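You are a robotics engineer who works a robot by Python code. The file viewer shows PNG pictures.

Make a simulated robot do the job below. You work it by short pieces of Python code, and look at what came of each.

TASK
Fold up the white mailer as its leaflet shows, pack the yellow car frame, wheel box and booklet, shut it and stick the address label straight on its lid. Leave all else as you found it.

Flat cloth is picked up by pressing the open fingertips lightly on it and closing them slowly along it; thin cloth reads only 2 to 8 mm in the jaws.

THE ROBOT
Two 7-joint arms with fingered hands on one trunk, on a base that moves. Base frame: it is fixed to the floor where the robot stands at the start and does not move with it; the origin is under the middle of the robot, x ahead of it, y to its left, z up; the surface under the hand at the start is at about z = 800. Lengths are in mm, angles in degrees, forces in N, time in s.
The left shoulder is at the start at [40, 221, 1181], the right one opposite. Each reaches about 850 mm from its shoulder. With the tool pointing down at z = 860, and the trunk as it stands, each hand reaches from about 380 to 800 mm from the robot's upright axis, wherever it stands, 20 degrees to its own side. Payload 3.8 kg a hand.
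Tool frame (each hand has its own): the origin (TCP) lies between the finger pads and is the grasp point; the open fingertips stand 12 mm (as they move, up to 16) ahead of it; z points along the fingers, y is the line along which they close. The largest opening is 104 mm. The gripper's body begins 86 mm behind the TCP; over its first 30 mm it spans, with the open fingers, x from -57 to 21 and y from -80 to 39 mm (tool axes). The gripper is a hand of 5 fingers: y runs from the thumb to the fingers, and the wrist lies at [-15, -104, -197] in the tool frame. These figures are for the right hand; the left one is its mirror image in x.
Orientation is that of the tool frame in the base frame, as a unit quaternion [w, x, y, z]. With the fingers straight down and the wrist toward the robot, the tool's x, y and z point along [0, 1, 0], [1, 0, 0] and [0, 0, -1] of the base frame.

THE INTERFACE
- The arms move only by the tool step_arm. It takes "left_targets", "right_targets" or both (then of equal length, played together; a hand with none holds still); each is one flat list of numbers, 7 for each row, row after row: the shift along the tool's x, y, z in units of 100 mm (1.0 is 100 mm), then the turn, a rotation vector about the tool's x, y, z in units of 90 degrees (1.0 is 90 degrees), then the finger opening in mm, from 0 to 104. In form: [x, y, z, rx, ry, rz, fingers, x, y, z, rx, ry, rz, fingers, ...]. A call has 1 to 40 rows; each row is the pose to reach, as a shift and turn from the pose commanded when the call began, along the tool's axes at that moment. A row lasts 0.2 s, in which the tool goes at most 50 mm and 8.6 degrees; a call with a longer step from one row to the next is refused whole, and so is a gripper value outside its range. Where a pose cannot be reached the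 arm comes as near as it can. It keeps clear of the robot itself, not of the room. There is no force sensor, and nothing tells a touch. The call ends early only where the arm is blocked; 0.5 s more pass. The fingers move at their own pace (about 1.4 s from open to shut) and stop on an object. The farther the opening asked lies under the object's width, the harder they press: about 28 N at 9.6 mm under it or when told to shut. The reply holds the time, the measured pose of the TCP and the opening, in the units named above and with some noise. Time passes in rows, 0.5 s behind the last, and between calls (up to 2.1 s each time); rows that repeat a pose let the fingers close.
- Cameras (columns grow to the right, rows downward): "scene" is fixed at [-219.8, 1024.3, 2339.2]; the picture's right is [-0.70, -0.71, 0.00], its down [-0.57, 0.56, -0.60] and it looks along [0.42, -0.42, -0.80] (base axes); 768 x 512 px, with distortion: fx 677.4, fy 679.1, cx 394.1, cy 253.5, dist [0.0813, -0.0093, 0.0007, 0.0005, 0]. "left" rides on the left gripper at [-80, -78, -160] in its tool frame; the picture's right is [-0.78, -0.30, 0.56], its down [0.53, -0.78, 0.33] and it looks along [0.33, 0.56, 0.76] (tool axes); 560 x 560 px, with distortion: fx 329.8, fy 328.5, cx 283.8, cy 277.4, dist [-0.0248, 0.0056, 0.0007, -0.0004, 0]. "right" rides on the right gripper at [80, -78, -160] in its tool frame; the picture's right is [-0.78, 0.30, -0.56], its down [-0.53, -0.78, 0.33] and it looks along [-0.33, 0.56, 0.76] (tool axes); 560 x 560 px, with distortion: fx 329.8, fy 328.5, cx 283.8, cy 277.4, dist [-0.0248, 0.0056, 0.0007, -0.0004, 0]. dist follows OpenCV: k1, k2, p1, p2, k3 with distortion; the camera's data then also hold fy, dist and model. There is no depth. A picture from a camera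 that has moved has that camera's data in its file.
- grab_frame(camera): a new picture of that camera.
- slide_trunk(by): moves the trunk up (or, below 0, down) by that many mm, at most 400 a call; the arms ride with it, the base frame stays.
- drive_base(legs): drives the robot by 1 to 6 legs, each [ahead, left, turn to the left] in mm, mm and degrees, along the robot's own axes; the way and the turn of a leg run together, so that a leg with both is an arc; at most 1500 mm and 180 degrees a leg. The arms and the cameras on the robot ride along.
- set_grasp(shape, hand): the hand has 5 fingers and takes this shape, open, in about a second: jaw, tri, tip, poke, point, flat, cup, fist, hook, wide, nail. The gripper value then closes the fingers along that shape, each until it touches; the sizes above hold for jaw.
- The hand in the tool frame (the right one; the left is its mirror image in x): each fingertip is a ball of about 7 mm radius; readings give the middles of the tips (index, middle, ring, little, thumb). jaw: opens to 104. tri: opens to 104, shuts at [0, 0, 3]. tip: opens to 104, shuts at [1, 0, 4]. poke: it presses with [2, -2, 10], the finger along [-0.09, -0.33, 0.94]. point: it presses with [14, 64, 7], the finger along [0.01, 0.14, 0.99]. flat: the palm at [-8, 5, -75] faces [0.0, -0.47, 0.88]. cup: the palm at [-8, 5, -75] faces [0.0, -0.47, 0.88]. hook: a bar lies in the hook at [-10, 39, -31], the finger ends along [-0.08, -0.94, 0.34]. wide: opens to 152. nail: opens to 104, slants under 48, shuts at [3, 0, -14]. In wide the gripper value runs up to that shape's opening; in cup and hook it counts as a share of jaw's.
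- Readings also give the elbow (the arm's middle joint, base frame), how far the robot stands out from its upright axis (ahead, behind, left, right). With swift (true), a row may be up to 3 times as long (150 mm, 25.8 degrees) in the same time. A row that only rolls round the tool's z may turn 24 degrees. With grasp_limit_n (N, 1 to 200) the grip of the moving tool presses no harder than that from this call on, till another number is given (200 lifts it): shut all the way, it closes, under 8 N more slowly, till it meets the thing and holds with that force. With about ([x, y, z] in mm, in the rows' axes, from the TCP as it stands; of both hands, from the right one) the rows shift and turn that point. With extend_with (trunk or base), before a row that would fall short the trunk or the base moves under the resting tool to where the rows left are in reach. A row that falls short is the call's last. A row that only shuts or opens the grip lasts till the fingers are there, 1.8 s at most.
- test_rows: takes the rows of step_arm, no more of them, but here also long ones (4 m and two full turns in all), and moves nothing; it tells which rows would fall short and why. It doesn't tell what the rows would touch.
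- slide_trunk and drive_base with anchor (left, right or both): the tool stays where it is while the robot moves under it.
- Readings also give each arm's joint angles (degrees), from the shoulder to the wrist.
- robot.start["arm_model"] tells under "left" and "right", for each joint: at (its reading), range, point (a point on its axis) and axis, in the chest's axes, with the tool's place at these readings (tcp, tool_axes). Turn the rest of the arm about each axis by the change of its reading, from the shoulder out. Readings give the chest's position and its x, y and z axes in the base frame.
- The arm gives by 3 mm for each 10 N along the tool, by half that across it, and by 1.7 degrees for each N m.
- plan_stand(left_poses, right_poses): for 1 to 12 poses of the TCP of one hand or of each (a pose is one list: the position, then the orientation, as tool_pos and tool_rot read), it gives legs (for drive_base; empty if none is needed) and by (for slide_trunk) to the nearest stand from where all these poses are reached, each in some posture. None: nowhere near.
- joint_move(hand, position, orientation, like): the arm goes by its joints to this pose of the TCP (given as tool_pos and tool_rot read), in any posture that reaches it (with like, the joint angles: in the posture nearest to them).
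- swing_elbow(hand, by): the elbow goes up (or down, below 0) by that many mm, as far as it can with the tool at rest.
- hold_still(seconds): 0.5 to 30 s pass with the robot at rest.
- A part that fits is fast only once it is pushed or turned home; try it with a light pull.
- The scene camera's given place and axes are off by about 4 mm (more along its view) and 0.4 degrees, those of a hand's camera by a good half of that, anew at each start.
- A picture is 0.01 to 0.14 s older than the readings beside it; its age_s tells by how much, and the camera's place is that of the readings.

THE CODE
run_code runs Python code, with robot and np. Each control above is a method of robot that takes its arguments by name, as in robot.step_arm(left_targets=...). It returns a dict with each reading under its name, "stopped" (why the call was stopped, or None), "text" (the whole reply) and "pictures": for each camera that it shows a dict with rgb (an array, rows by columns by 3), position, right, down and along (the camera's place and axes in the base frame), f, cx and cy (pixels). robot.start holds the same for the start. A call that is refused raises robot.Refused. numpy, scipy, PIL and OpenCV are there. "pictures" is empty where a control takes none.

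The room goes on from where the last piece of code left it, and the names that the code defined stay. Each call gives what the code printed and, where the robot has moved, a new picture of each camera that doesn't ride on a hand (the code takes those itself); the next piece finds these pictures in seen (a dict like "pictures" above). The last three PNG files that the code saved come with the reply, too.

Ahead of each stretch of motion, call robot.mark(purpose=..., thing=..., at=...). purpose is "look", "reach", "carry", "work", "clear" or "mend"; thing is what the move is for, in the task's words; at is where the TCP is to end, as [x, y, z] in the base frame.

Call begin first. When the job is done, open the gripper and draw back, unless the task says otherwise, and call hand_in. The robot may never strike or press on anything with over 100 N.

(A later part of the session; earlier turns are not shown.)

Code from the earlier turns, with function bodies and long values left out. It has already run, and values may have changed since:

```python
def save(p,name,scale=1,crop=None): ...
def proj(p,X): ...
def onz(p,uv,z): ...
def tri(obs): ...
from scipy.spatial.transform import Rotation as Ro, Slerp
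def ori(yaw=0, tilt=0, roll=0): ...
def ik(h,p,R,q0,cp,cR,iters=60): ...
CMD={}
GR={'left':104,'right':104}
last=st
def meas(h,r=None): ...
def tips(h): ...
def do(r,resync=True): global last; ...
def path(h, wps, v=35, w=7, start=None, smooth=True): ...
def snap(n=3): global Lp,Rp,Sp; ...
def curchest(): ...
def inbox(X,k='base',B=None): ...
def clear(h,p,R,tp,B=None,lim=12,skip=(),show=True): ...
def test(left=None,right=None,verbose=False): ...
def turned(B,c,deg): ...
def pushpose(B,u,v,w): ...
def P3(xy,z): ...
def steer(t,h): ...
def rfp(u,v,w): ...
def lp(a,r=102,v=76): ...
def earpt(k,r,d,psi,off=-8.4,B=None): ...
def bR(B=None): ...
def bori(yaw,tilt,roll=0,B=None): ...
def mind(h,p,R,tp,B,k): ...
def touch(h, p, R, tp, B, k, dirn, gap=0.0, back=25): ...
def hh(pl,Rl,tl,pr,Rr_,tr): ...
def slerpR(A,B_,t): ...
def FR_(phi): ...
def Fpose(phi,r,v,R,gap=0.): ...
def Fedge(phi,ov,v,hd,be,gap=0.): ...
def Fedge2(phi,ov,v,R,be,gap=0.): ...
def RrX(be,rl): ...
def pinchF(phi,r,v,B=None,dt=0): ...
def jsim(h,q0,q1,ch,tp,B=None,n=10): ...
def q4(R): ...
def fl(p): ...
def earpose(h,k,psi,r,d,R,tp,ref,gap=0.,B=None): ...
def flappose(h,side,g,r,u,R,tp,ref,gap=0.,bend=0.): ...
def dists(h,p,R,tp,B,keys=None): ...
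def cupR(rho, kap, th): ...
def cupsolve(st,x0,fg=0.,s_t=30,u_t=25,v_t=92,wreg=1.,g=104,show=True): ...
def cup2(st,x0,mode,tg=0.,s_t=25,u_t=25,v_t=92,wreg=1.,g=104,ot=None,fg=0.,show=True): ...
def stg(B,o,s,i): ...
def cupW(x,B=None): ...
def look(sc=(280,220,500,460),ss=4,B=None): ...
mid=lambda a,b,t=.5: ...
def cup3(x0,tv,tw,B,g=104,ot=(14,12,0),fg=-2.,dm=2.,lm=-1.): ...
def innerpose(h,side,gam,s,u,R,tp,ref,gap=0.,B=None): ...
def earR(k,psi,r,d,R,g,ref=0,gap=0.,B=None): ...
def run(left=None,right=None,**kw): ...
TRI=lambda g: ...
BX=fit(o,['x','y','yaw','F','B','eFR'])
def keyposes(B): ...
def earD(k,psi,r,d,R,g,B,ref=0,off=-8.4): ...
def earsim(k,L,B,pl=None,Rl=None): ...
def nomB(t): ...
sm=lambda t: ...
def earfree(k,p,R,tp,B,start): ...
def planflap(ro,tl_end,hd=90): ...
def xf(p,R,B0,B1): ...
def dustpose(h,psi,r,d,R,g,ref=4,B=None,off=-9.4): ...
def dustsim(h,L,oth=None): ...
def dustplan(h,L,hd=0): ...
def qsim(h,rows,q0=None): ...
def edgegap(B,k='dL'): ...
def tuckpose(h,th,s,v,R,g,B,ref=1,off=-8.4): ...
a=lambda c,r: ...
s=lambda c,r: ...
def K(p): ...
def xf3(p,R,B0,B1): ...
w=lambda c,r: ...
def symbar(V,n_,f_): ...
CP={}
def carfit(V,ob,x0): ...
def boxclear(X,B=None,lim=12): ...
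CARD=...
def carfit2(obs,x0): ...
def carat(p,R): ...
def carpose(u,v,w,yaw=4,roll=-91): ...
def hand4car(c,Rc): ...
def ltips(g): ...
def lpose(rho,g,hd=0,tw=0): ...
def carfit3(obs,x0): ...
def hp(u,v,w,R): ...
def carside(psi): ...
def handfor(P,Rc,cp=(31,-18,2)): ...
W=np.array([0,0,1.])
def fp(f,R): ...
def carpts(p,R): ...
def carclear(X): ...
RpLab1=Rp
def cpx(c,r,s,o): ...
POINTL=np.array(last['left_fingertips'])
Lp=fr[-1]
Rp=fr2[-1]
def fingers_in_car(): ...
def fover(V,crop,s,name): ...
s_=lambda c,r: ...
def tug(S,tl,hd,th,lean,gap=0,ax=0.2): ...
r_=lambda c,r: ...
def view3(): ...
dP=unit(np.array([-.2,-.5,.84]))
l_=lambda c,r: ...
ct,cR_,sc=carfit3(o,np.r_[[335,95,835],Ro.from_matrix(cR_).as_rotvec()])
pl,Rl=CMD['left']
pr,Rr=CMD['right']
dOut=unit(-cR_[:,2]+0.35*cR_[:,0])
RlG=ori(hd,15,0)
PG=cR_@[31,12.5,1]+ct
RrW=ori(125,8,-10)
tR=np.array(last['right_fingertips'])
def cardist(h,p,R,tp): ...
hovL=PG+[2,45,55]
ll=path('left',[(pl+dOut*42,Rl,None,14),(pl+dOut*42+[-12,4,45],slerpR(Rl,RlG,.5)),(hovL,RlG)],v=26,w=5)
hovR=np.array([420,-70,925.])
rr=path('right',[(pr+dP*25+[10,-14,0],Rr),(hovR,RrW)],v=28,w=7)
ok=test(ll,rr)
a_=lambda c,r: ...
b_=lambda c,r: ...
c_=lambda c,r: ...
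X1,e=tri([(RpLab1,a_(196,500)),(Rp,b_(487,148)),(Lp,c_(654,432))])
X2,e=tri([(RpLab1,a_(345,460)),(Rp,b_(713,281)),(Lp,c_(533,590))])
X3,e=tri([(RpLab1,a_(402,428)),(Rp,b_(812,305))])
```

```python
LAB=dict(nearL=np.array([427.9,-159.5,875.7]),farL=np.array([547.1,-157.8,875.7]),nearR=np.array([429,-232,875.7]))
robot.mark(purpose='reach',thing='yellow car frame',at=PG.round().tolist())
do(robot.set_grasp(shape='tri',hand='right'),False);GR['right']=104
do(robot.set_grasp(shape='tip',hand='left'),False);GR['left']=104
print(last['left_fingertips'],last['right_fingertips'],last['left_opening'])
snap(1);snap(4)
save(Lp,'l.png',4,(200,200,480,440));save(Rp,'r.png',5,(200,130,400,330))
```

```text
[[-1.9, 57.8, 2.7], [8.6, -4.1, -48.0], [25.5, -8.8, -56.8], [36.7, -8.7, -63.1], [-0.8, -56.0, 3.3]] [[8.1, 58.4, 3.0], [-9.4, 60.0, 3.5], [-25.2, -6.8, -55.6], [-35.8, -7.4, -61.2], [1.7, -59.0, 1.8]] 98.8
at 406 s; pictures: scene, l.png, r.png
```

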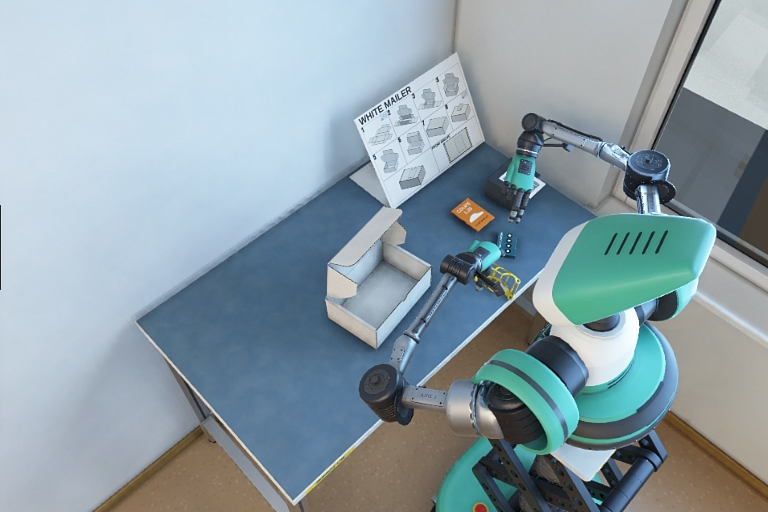

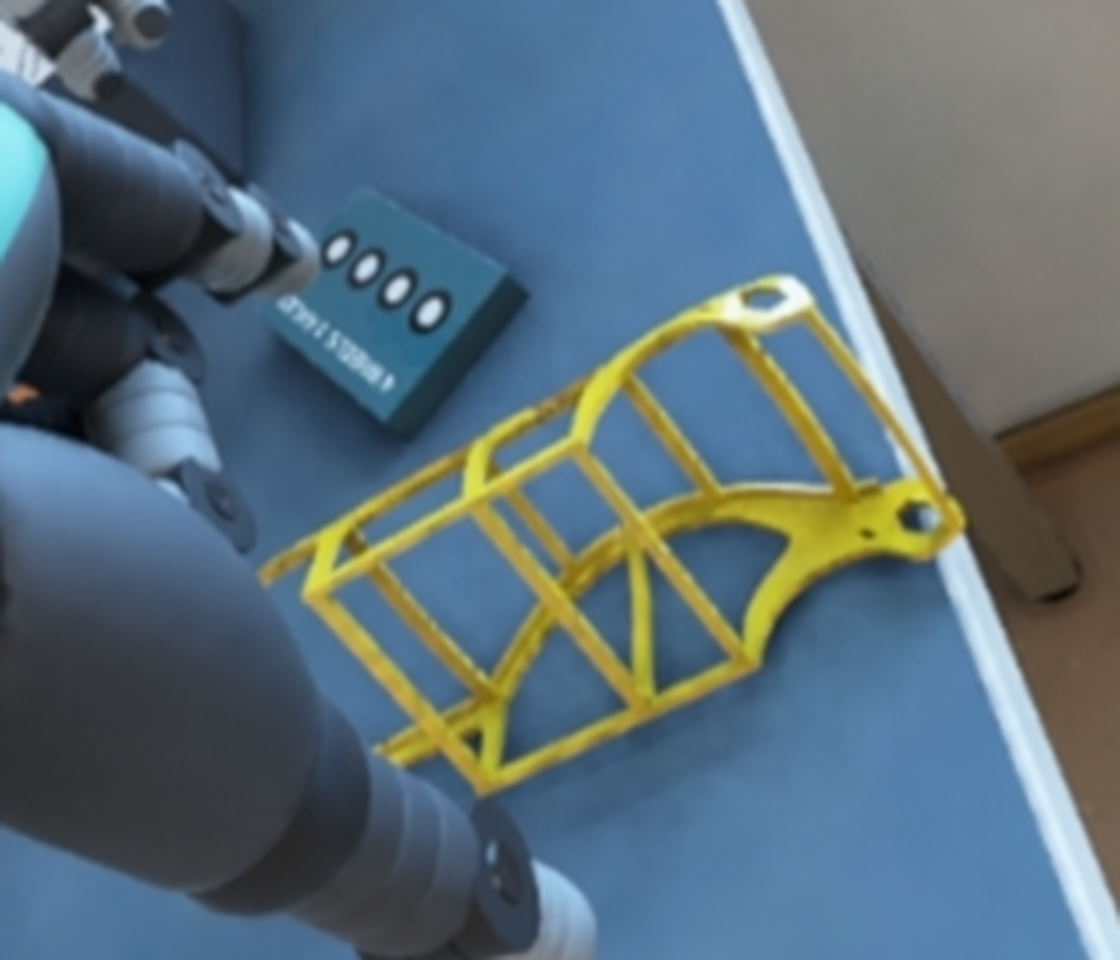

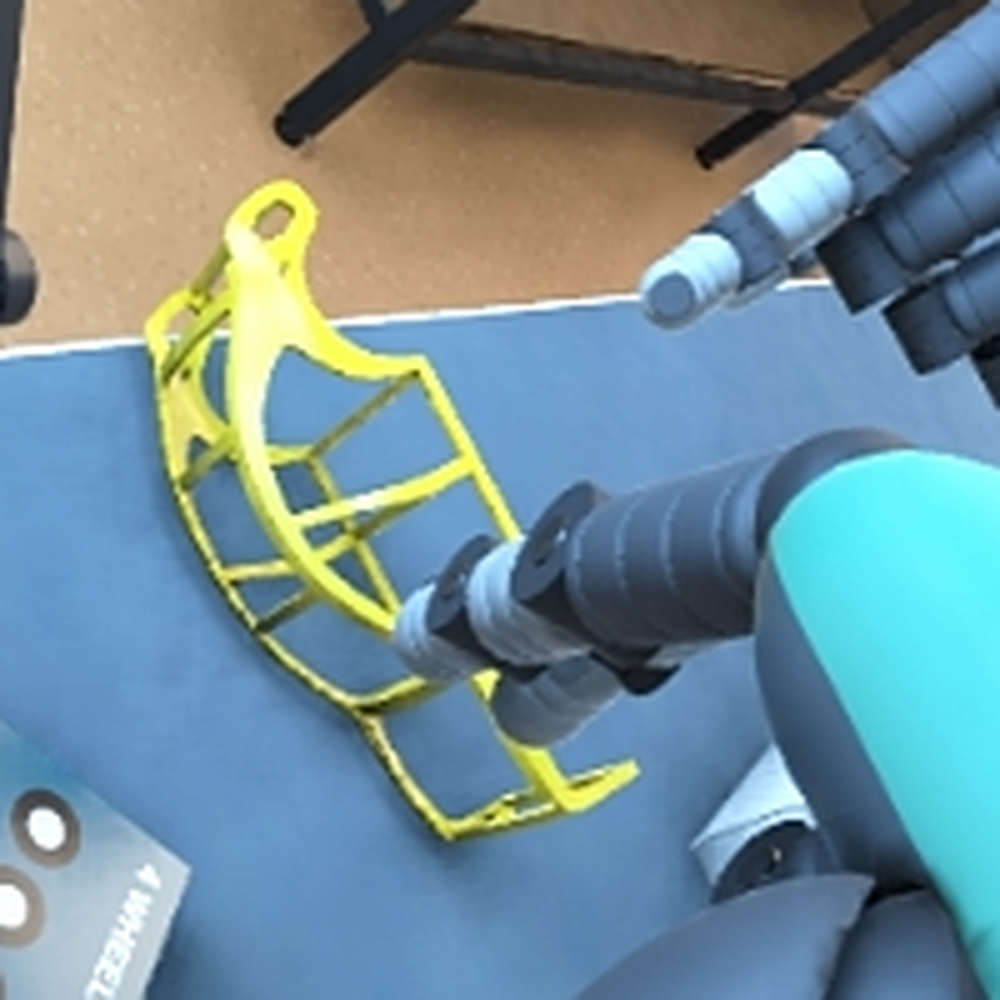

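```python
l_=lambda c,r:cpx(c,r,4,(200,200));r_=lambda c,r:cpx(c,r,5,(200,130))
o=[(Lp,k,l_(*c)) for k,c in dict(sillRF=(575,445),BbotF=(472,505),sillFF=(313,595),sillR=(750,660),Bbot=(645,710),sillF=(487,783),bootN=(845,495),rrN=(712,497),Btop=(635,540)).items()]
o+=[(Rp,k,r_(*c)) for k,c in dict(sillRF=(420,365),BbotF=(470,465),sillR=(312,455),Bbot=(352,535),BtopF=(293,523),Btop=(225,577),noseF=(632,770)).items()]
ct,cR_,sc=carfit3(o,np.r_[ct,Ro.from_matrix(cR_).as_rotvec()])
print(ct,cR_)
for k in ('sillRF','BbotF','sillR','Bbot','Btop'):
    print(k,(cR_@(CP[k]*sc)+ct).round(1),tri([(V,c) for V,kk,c in o if kk==k]))
print('left index tip: kin',tips('left')[0],'tri',tri([(Lp,l_(285,262)),(Rp,r_(675,292))]))
```

```text
res [-0.5  0.  -1.3  2.  -1.6 -0.3 -0.4  1.1 -2.4  0.4 -0.1  1.5 -1.5 -0.9  0.7 -0.7 -2.   2.4 -1.4 -2.2 -0.8 -1.1 -2.9 -1.7 -0.6 -0.1 -0.9 -1.3 -1.6 -1.9 -2.7
 -1.2] scale 1.011
[337.24 112.7  836.4 ] [[ 0.05 -0.99  0.1 ]
 [-0.38 -0.11 -0.92]
 [ 0.92  0.   -0.38]]
sillRF [313.4  97.  865.1] (array([314.63,  97.24, 864.76]), [1.5, 1.5])
BbotF [339.  100.5 863.7] (array([339.16,  99.53, 863.87]), [1.6, 1.6])
sillR [310.5 120.8 807.1] (array([311.77, 121.39, 808.69]), [2.4, 2.4])
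Bbot [336.2 123.2 808.4] (array([335.4 , 123.65, 808.09]), [1.3, 1.3])
Btop [334.1  80.6 800.7] (array([334.34,  79.82, 801.08]), [2.9, 2.9])
left index tip: kin [330.53  87.51 931.13] tri (array([332.35,  86.86, 930.09]), [1.9, 1.9])
at 406 s; pictures: none, as the robot has not moved
```

```python
hd=np.degrees(np.arctan2(cR_[1,2],cR_[0,2]))
PG=np.array([325.0,98.5,864.3])
RlG=ori(hd,-19,0)
TIPL=lambda g:np.array([[-1.5,7+g/2,3],[8.6,-4.1,-48.0],[25.5,-8.8,-56.8],[36.7,-8.7,-63.1],[-0.8,-7.5-g/2,3]])
pre=PG-RlG@[-1,0,1]-RlG[:,2]*20
pl,Rl=CMD['left']
ll=path('left',[(pre-RlG[:,2]*22+[0,6,0],slerpR(Rl,RlG,.85),14),(pre,RlG,14,10)],v=22,w=5)
CARW=CARD@cR_.T+ct
print(hd,len(ll),qsim('left',ll),[cardist('left',x[0],x[1],TIPL(g))[0] for x,g in zip(ll,np.maximum(14,104-15*np.arange(len(ll))))],hh(*ll[-1][:2],TIPL(14),*CMD['right'],np.array(TRI(104))))
ok=test(ll)
robot.mark(purpose='reach',thing='yellow car frame',at=PG.round().tolist())
if ok: print(run(ll,None))
snap(1);snap(4)
save(Lp,'l.png',5,(200,220,440,440));save(Rp,'r.png',6,(210,130,380,300))
print(last['left_fingertips'],tips('left')[[0,4]])
```

```text
-83.66277111039619 8 ('emax 0 mmin 18 dq 6', array([ 84.,  -5., -90.,  78.,  78., -70.,  -0.])) [57, 50, 45, 41, 38, 35, 23, 15] (49, 'palm', 'middle2')
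left 8 rows: every row is in reach
t 407.7 stopped None base [-52.0, 281.6, 0.7] chest [-47.5, 283.0, 1184.9]
  left [327.5  92.8 883.9] dev [ 0.75  0.98 -0.26] 0.1deg open 12.1 q [ 81.  -5. -88.  78.  75. -73.  -1.] elb [ 266.  452. 1110.]
  right [420.7 -71.3 926.1] dev [ 0.7 -1.3  1.1] 0.2deg open 101.4 q [  88.   62.  -91.   65.  133.  -99. -125.] elb [ 157. -181. 1159.]
True
[[0.1, 13.2, 4.5], [8.7, -4.3, -46.1], [25.1, -6.7, -55.7], [36.1, -7.3, -62.1], [0.6, -14.6, 3.3]] [[328.82  81.86 875.35]
 [326.47 107.65 885.54]]
at 408 s; pictures: scene, l.png, r.png
```

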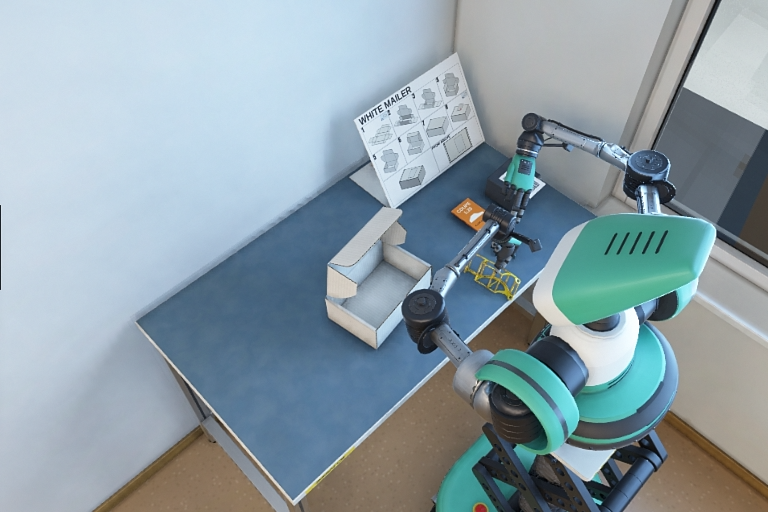

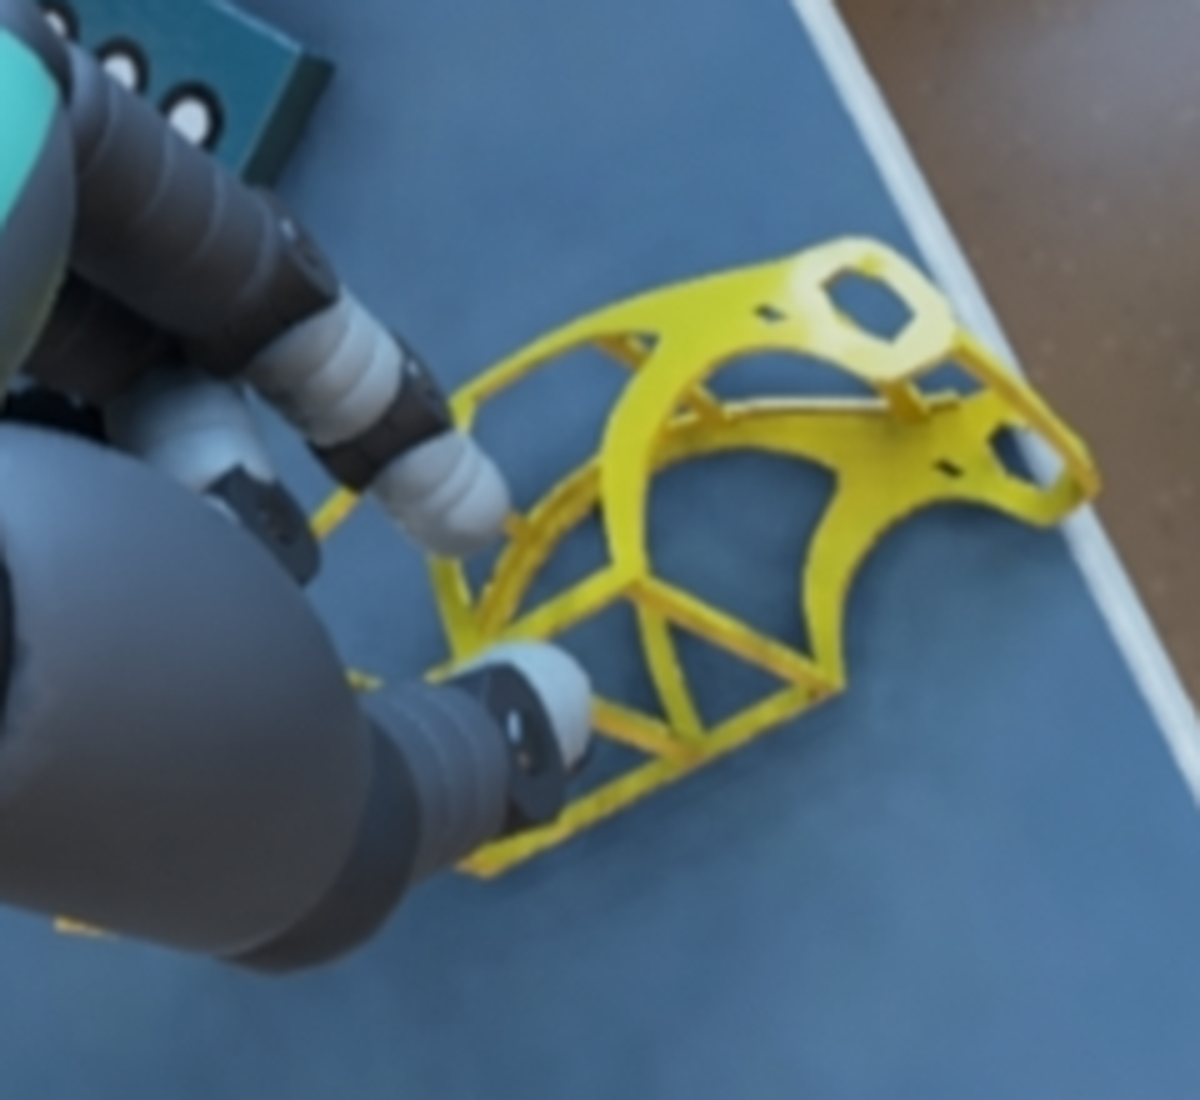

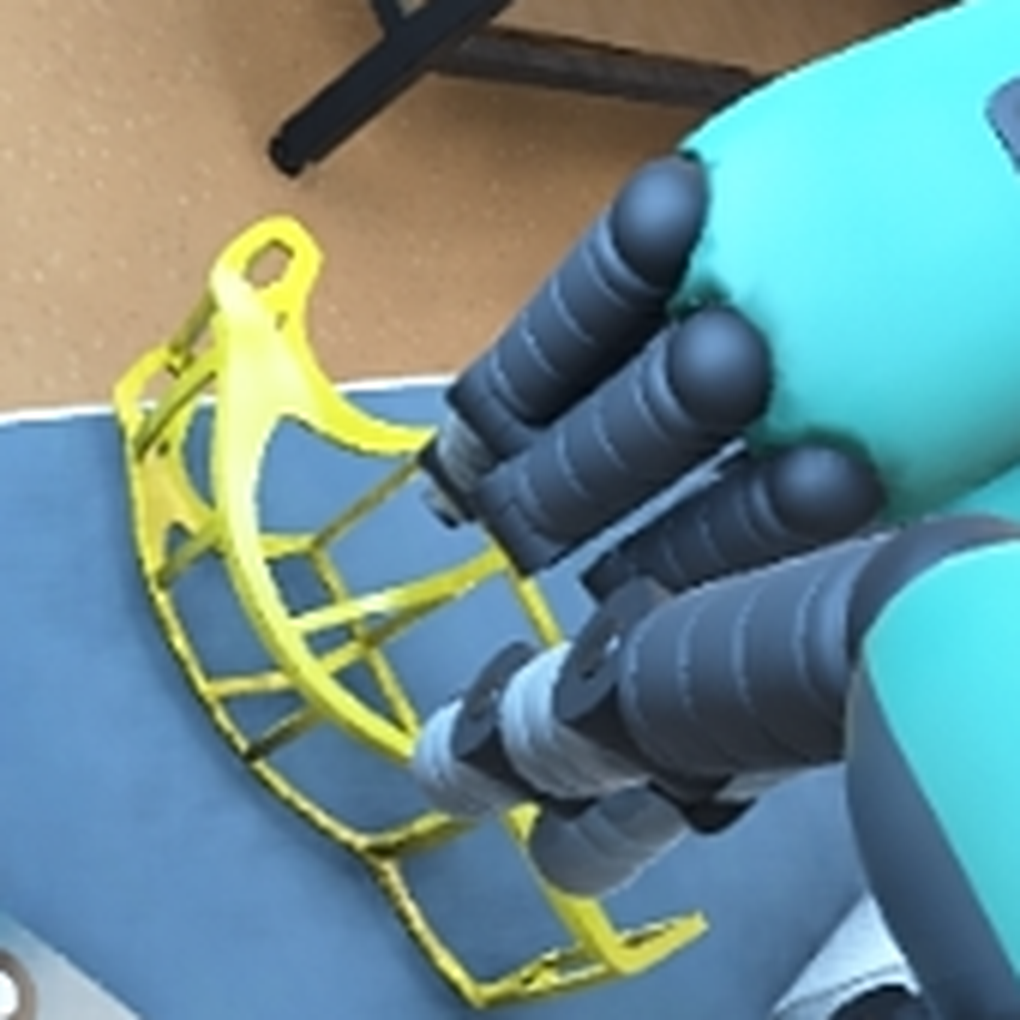

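```python
l_=lambda c,r:cpx(c,r,5,(200,220));r_=lambda c,r:cpx(c,r,6,(210,130))
o=[(Lp,k,l_(*c)) for k,c in dict(sillRF=(627,578),BbotF=(468,655),sillR=(828,682),Bbot=(692,750),sillF=(483,868),bootN=(912,412),rrN=(712,415),BtopF=(460,405)).items()]
o+=[(Rp,k,r_(*c)) for k,c in dict(sillR=(317,547),Bbot=(365,642),BtopF=(293,625),Btop=(210,690),noseF=(700,922)).items()]
ct,cR_,sc=carfit3(o,np.r_[ct,Ro.from_matrix(cR_).as_rotvec()])
pm,Rm=meas('left')
for k in ('sillRF','BbotF'):
    X=cR_@(CP[k]*sc)+ct;print(k,X,Rm.T@(X-pm))
# on the left camera's rays at the known height
for k,c,z in (('sillRF',(627,578),864.8),('BbotF',(468,655),863.8)): X=onz(Lp,l_(*c),z)[0];print(k,X,Rm.T@(X-pm))
print('tips px',(proj(Lp,tips('left')[[0,4]])+.5-[200,220])*5)
print(Rm.T@cR_)
```

```text
res [-0.  -2.  -0.5  2.9 -0.1 -0.1 -2.5  1.5 -0.1 -0.  -0.8  0.2  1.7  0.1 -0.8  0.4 -2.6 -1.6  0.1  0.2 -1.1 -0.6 -1.  -0.7 -1.  -1.1] scale 1.023
sillRF [312.79  97.01 865.17] [-14.2    0.62  19.56]
BbotF [338.76 100.53 864.33] [11.99  0.27 20.63]
sillRF [313.43  98.07 864.8 ] [-13.45  -0.19  20.24]
BbotF [337.93  98.95 863.8 ] [11.    1.85 20.65]
tips px [[438.62 511.07]
 [503.46 718.47]]
[[-0.01 -1.    0.01]
 [ 0.07  0.01  1.  ]
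 [-1.    0.01  0.07]]
at 408 s; pictures: none, as the robot has not moved
```

```python
pl,Rl=CMD['left']
pg=pl+Rl@[-0.5,1.0,19.3]
ll=path('left',[(pg,Rl,14)],v=7)+[(pg,Rl,8),(pg,Rl,4),(pg,Rl,0.6),(pg,Rl,0.6),(pg,Rl,0.6),(pg,Rl,0.6)]
robot.mark(purpose='reach',thing='yellow car frame',at=pg.round().tolist())
print(run(ll,None))
print(last['left_fingertips'],last['left_opening'])
snap(1);snap(2)
save(Lp,'l.png',5,(200,220,440,440));save(Rp,'r.png',6,(210,130,380,300))
```

```text
t 410.6 stopped None base [-52.0, 281.6, 0.7] chest [-47.5, 283.1, 1184.9]
  left [322.5  97.7 865.2] dev [-3.16  0.63 -0.38] 0.3deg open 3.1 q [ 79.  -4. -89.  79.  73. -71.  -1.] elb [ 264.  456. 1097.]
  right [420.8 -71.1 926. ] dev [ 0.8 -1.1  1. ] 0.2deg open 101.4 q [  88.   62.  -91.   65.  133.  -99. -125.] elb [ 157. -181. 1159.]
True
[[-3.8, -9.6, -2.6], [9.2, -4.0, -49.3], [25.1, -7.2, -57.1], [35.6, -8.4, -63.3], [4.0, 5.4, -3.4]] 3.1
at 411 s; pictures: scene, l.png, r.png
```

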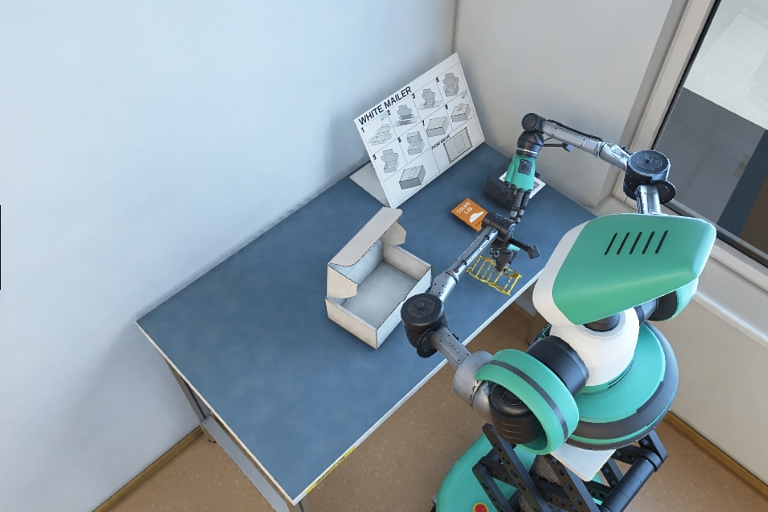

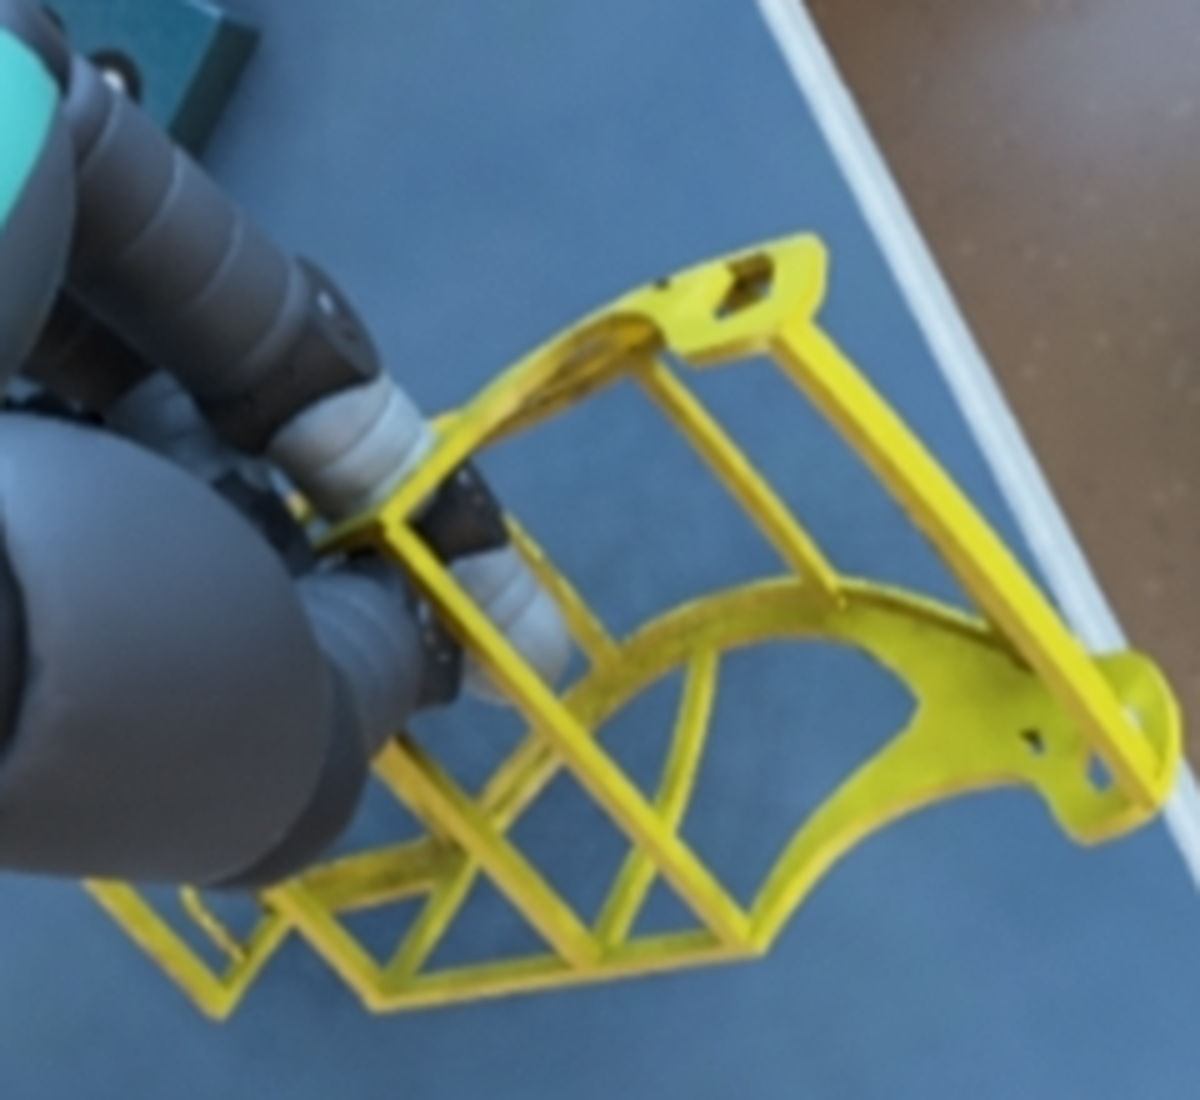

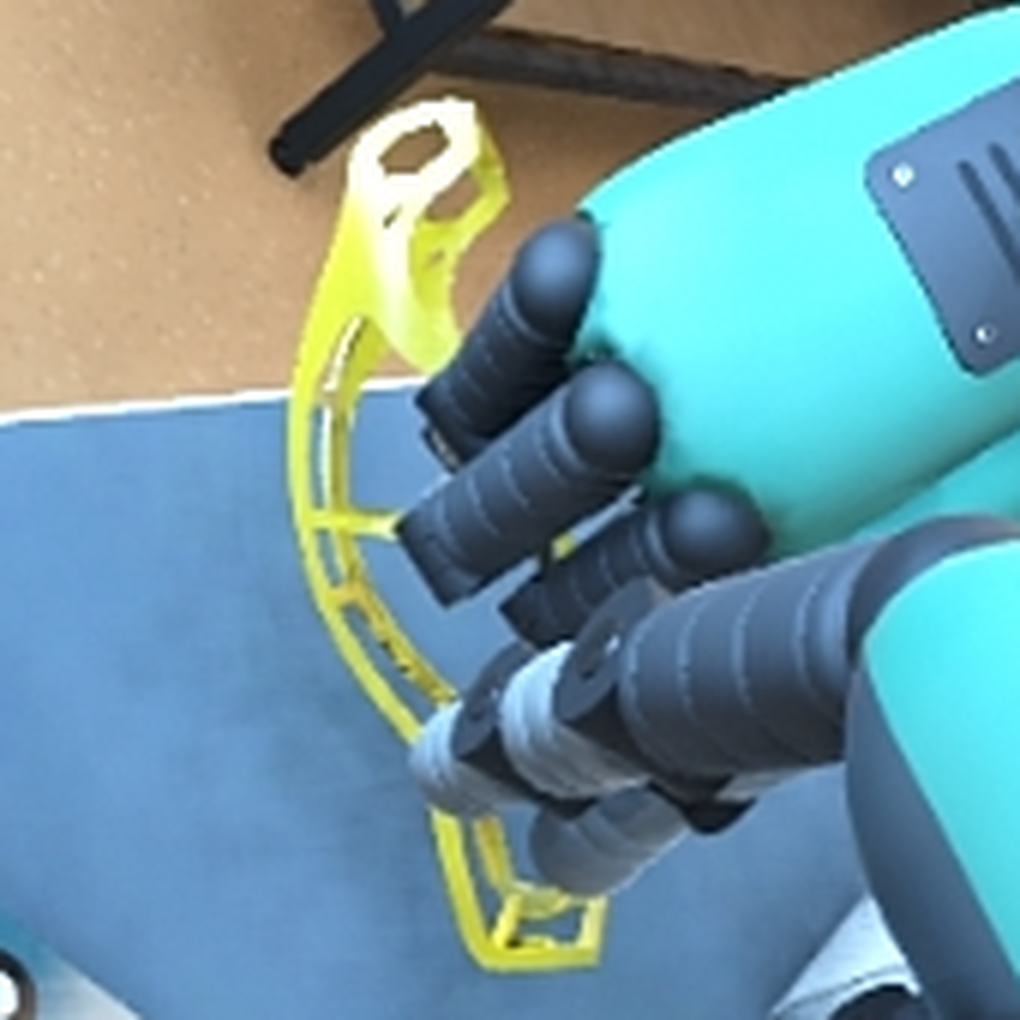

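```python
A1=Lp
snap(1)
print('change',np.abs(A1['rgb'].astype(float)-Lp['rgb']).mean(2)[260:420,250:440].max())
o=[(Lp,k,l_(*c)) for k,c in dict(sillRF=(388,525),sillR=(752,942),Bbot=(588,962),sillF=(380,1002),rrN=(835,590),rrF=(645,360),Btop=(703,648),noseN=(222,1012),tailF=(790,330),tailN=(1150,800)).items()]
o+=[(Rp,k,r_(*c)) for k,c in dict(BtopF=(312,520),noseF=(595,960)).items()]
ct,cR_,sc=carfit3(o,np.r_[ct+[0,0,25],Ro.from_matrix(cR_).as_rotvec()])
pm,Rm=meas('left')
print(ct,cR_)
for k in CP: print(k,(cR_@(CP[k]*sc)+ct).round(1),end='; ')
print()
for k in ('sillRF','BbotF'):
    X=cR_@(CP[k]*sc)+ct;print(k,X,Rm.T@(X-pm))
print('tips in car',(tips('left')-ct)@cR_)
print(Rm.T@cR_)
save(Sp,'s.png',14,(455,222,545,305));save(Lp,'l.png',9,(220,260,340,380))
```

```text
change 10.666666666666666
res [ 0.8 -2.3  1.4 -1.7 -1.2 -0.8  0.4  1.3 -2.5 -0.5 -1.6  1.8 -3.2  0.6  1.3  0.3 -1.1  0.2  3.3  2.4 -0.6  0.3 -2.6 -1.5] scale 1.017
[336.95 116.62 866.94] [[ 0.13 -0.94 -0.3 ]
 [-0.87  0.04 -0.48]
 [ 0.47  0.33 -0.82]]
rrN [291.9 113.5 834. ]; rrF [297.2  81.3 851. ]; bootN [271.7 125.5 851.2]; bootF [277.3  84.7 873.1]; frN [324.6 111.6 822.4]; frF [334.9  80.1 837.2]; sillR [308.4 144.7 859.7]; Bbot [333.1 142.5 851.9]; sillF [370.4 142.6 838. ]; Btop [314.9 114.5 823.8]; front [398.  130.5 808.9]; sillRF [316.3  89.6 889.3]; BbotF [340.7  89.8 880.1]; sillFF [378.5  86.5 868. ]; BtopF [320.3  77.5 843.6]; noseF [412.5  84.9 852.6]; tailF [269.3  91.8 901.6]; noseN [404.9 138.3 824.1]; tailN [261.9 143.4 874. ]; 
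sillRF [316.28  89.55 889.27] [ -6.97  -0.83 -25.2 ]
BbotF [340.68  89.77 880.11] [ 17.27   4.48 -17.24]
tips in car [[  9.15  18.89   8.06]
 [ 47.48  17.83 -22.12]
 [ 51.49   5.84 -34.93]
 [ 55.53  -2.02 -43.42]
 [ 20.22   8.2   15.11]]
[[ 0.03 -0.93 -0.36]
 [ 0.68 -0.24  0.69]
 [-0.73 -0.27  0.63]]
at 411 s; pictures: s.png, l.png
```

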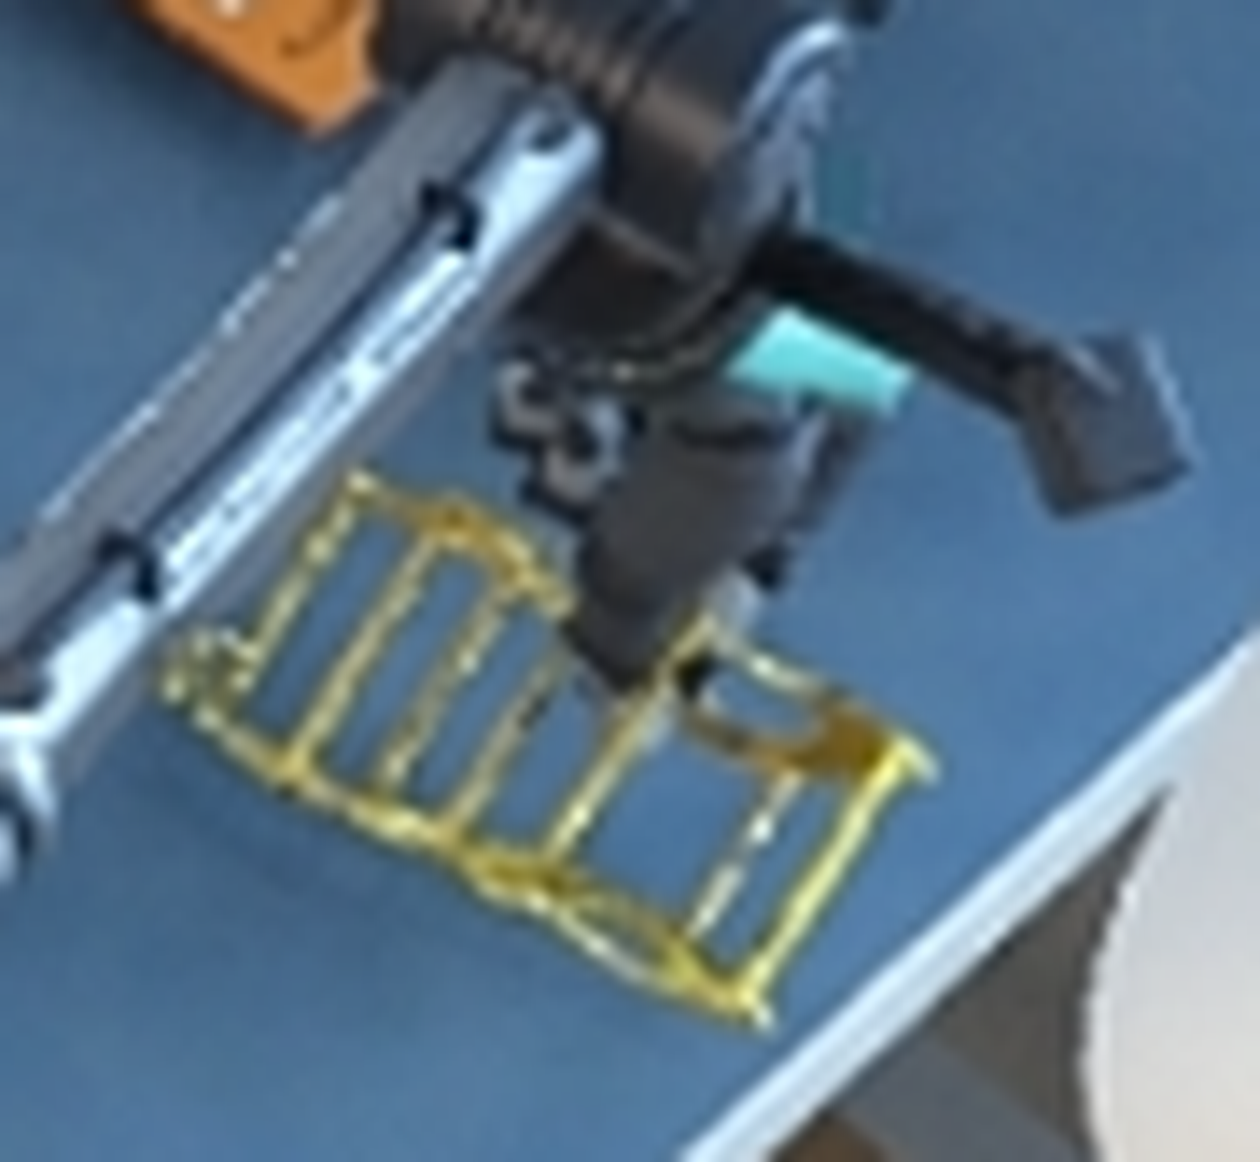

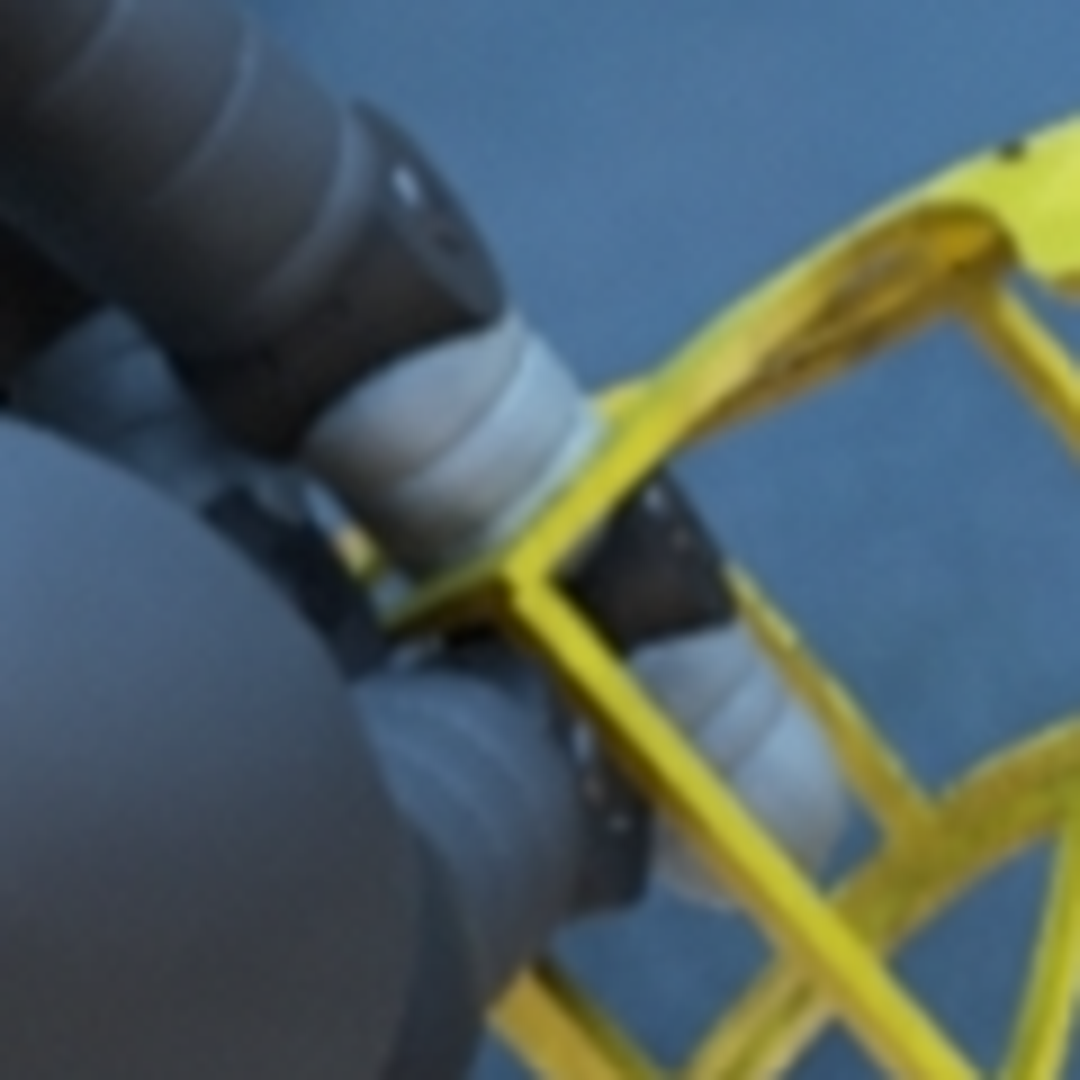

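```python
cT=Rm.T@(ct-pm);cRT=Rm.T@cR_
tL=np.array(last['left_fingertips'])
U=bR()@[1,0,0];Vv=bR()@[0,1,0]
def carrest(r):
    x=np.sin(np.radians(r))*U+np.cos(np.radians(r))*W;z=np.cos(np.radians(r))*U-np.sin(np.radians(r))*W;return np.c_[x,np.cross(z,x),z]
def boxpt(u,v,w): return np.array([BX['x'],BX['y'],BX['z']])+u*U+v*Vv+w*W
def lhandfor(r,umax,v,wmin):
    Rc=carrest(r);X=CARD@Rc.T
    c=boxpt(umax-(X@U).max(),v,wmin-(X@W).min());Rt=Rc@cRT.T;return c-Rt@cT,Rt,c
for r in (15,22,30):
    pt,Rt,c=lhandfor(r,71,0,4)
    X=(CARD@cRT.T+cT)@Rt.T+pt;B_=np.array([inbox(x) for x in X])
    q=ik('left',pt,Rt,[55,40,-70,100,20,-40,60],*curchest())
    print(r,inbox(pt),'tool y',(bR().T@Rt)[:,1],'z',(bR().T@Rt)[:,2],B_.min(0),B_.max(0),clear('left',pt,Rt,tL,lim=30,show=False),clear('left',pt,Rt,TIPL(24),lim=30,show=False),q[0].round(),round(q[2]))
```

```text
15 [ 37.96 -12.33  49.22] tool y [0.84 0.24 0.48] z [ 0.42  0.27 -0.87] [ 11.88 -73.     4.  ] [71.   76.   69.58] {'F': ('flange', 19), 'lid': ('middle1', 27)} {'base': ('thumb3', 28), 'F': ('flange', 19), 'B': ('index2', 14), 'lid': ('index1', 15)} [ 45.   8. -59.  81. -30. -90.  75.] 25
22 [ 38.26 -12.33  49.31] tool y [0.9  0.24 0.37] z [ 0.31  0.27 -0.91] [  7.57 -73.     4.  ] [71.   76.   70.75] {'B': ('index1', 28), 'lid': ('middle1', 19)} {'B': ('index2', 11), 'lid': ('index1', 9)} [ 52.  10. -64.  80. -16. -93.  75.] 22
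30 [ 39.21 -12.33  51.13] tool y [0.94 0.24 0.25] z [ 0.18  0.27 -0.95] [  3.8 -73.    4. ] [71.  76.  73.4] {'B': ('middle1', 21), 'lid': ('middle1', 10)} {'B': ('index2', 4), 'lid': ('index1', 2)} [ 64.  12. -74.  77.   5. -95.  79.] 20
at 411 s; pictures: none, as the robot has not moved
```

```python
pt,Rt,c=lhandfor(19,69,0,5)
pl,Rl=CMD['left']
def lcar(p,R): return (CARD@cRT.T+cT)@R.T+p
wL=[(pl+[8,5,45],slerpR(Rl,Rt,.06),0.6,18),(np.array([360,170,965.]),slerpR(Rl,Rt,.4)),(boxpt(-80,-70,165),slerpR(Rl,Rt,.82)),(boxpt(-25,-20,150),Rt),(pt+30*W-12*U,Rt,None,24),(pt,Rt,None,12)]
ll=path('left',wL,v=32,w=7)
for x in ll:
    X=lcar(*x[:2]);print(x[0].round(),round(X[:,2].min()),carclear(X),clear('left',x[0],x[1],tL,lim=25,show=False),hh(x[0],x[1],tL,*CMD['right'],np.array(TRI(104)))[0])
print(qsim('left',ll));test(ll)
```

```text
[329.  99. 883.] 828 {} {} 57
[332. 101. 900.] 846 {} {} 61
[335. 106. 914.] 863 {} {} 70
[340. 118. 924.] 874 {} {} 85
[345. 130. 933.] 884 {} {} 99
[349. 142. 942.] 894 {} {} 108
[354. 154. 952.] 904 {} {} 118
[358. 165. 961.] 913 {} {} 129
[367. 179. 965.] 917 {} {} 140
[379. 194. 965.] 917 {} {} 153
[390. 209. 965.] 918 {} {} 168
[402. 224. 966.] 918 {} {} 185
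[413. 239. 966.] 918 {} {} 190
[425. 254. 966.] 919 {} {} 183
[437. 268. 966.] 920 {} {} 176
[450. 285. 964.] 918 {} {} 172
[465. 305. 959.] 913 {} {} 172
[481. 324. 954.] 909 {} {} 177
[495. 336. 942.] 898 {} {} 181
[507. 340. 923.] 879 {} {} 181
[520. 344. 904.] 860 {} {} 182
[533. 348. 885.] 841 {} {} 185
[539. 350. 873.] 828 {'B': 23} {} 186
[543. 350. 862.] 817 {'base': 16, 'B': 18} {} 187
[548. 351. 851.] 806 {'base': 5, 'B': 13} {'lid': ('middle1', 24)} 189
('emax 0 mmin 13 dq 9', array([ 77.,  14., -99.,  81.,  14., -94., 101.]))
left 25 rows: every row is in reach
at 411 s; pictures: scene
```

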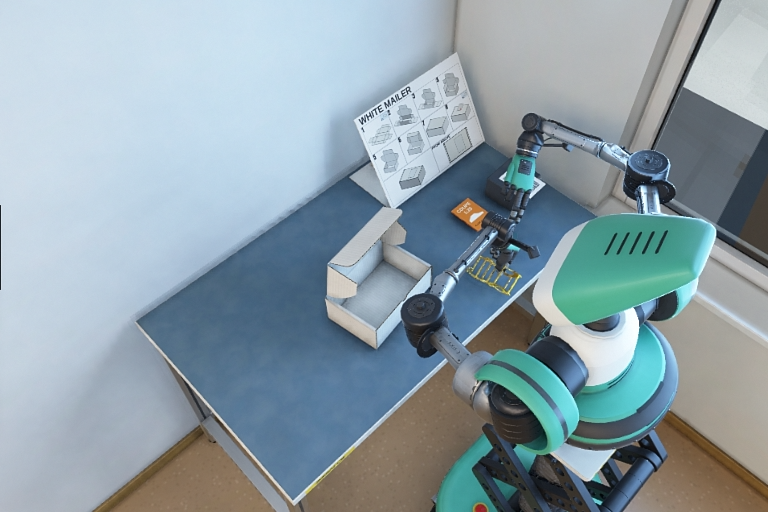

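```python
print(GR,set(x[2] for x in ll))
robot.mark(purpose='carry',thing='yellow car frame',at=pt.round().tolist())
print(run(ll[:22],None))
snap(1);snap(3)
print(last['left_fingertips'],last['left_opening'])
save(Lp,'l.png',2);save(Sp,'s.png',7,(310,195,450,355))
```

```text
{'left': 0.6, 'right': 104} {0.6}
t 415.6 stopped None base [-52.0, 281.6, 0.7] chest [-47.6, 283.2, 1185.2]
  left [532.2 348.6 885.8] dev [-0.8   0.45  0.47] 0.5deg open 4.9 q [  81.   16. -100.   88.   17.  -99.  101.] elb [ 265.  559. 1100.]
  right [420.7 -71.1 926.2] dev [ 0.7 -1.1  1.2] 0.2deg open 101.4 q [  88.   62.  -91.   65.  133.  -99. -125.] elb [ 157. -181. 1159.]
True
[[-6.1, -17.1, -7.4], [9.3, -1.4, -56.8], [25.6, -5.9, -65.1], [36.4, -6.0, -69.0], [2.0, 12.2, -5.6]] 4.9
at 416 s; pictures: scene, l.png, s.png
```

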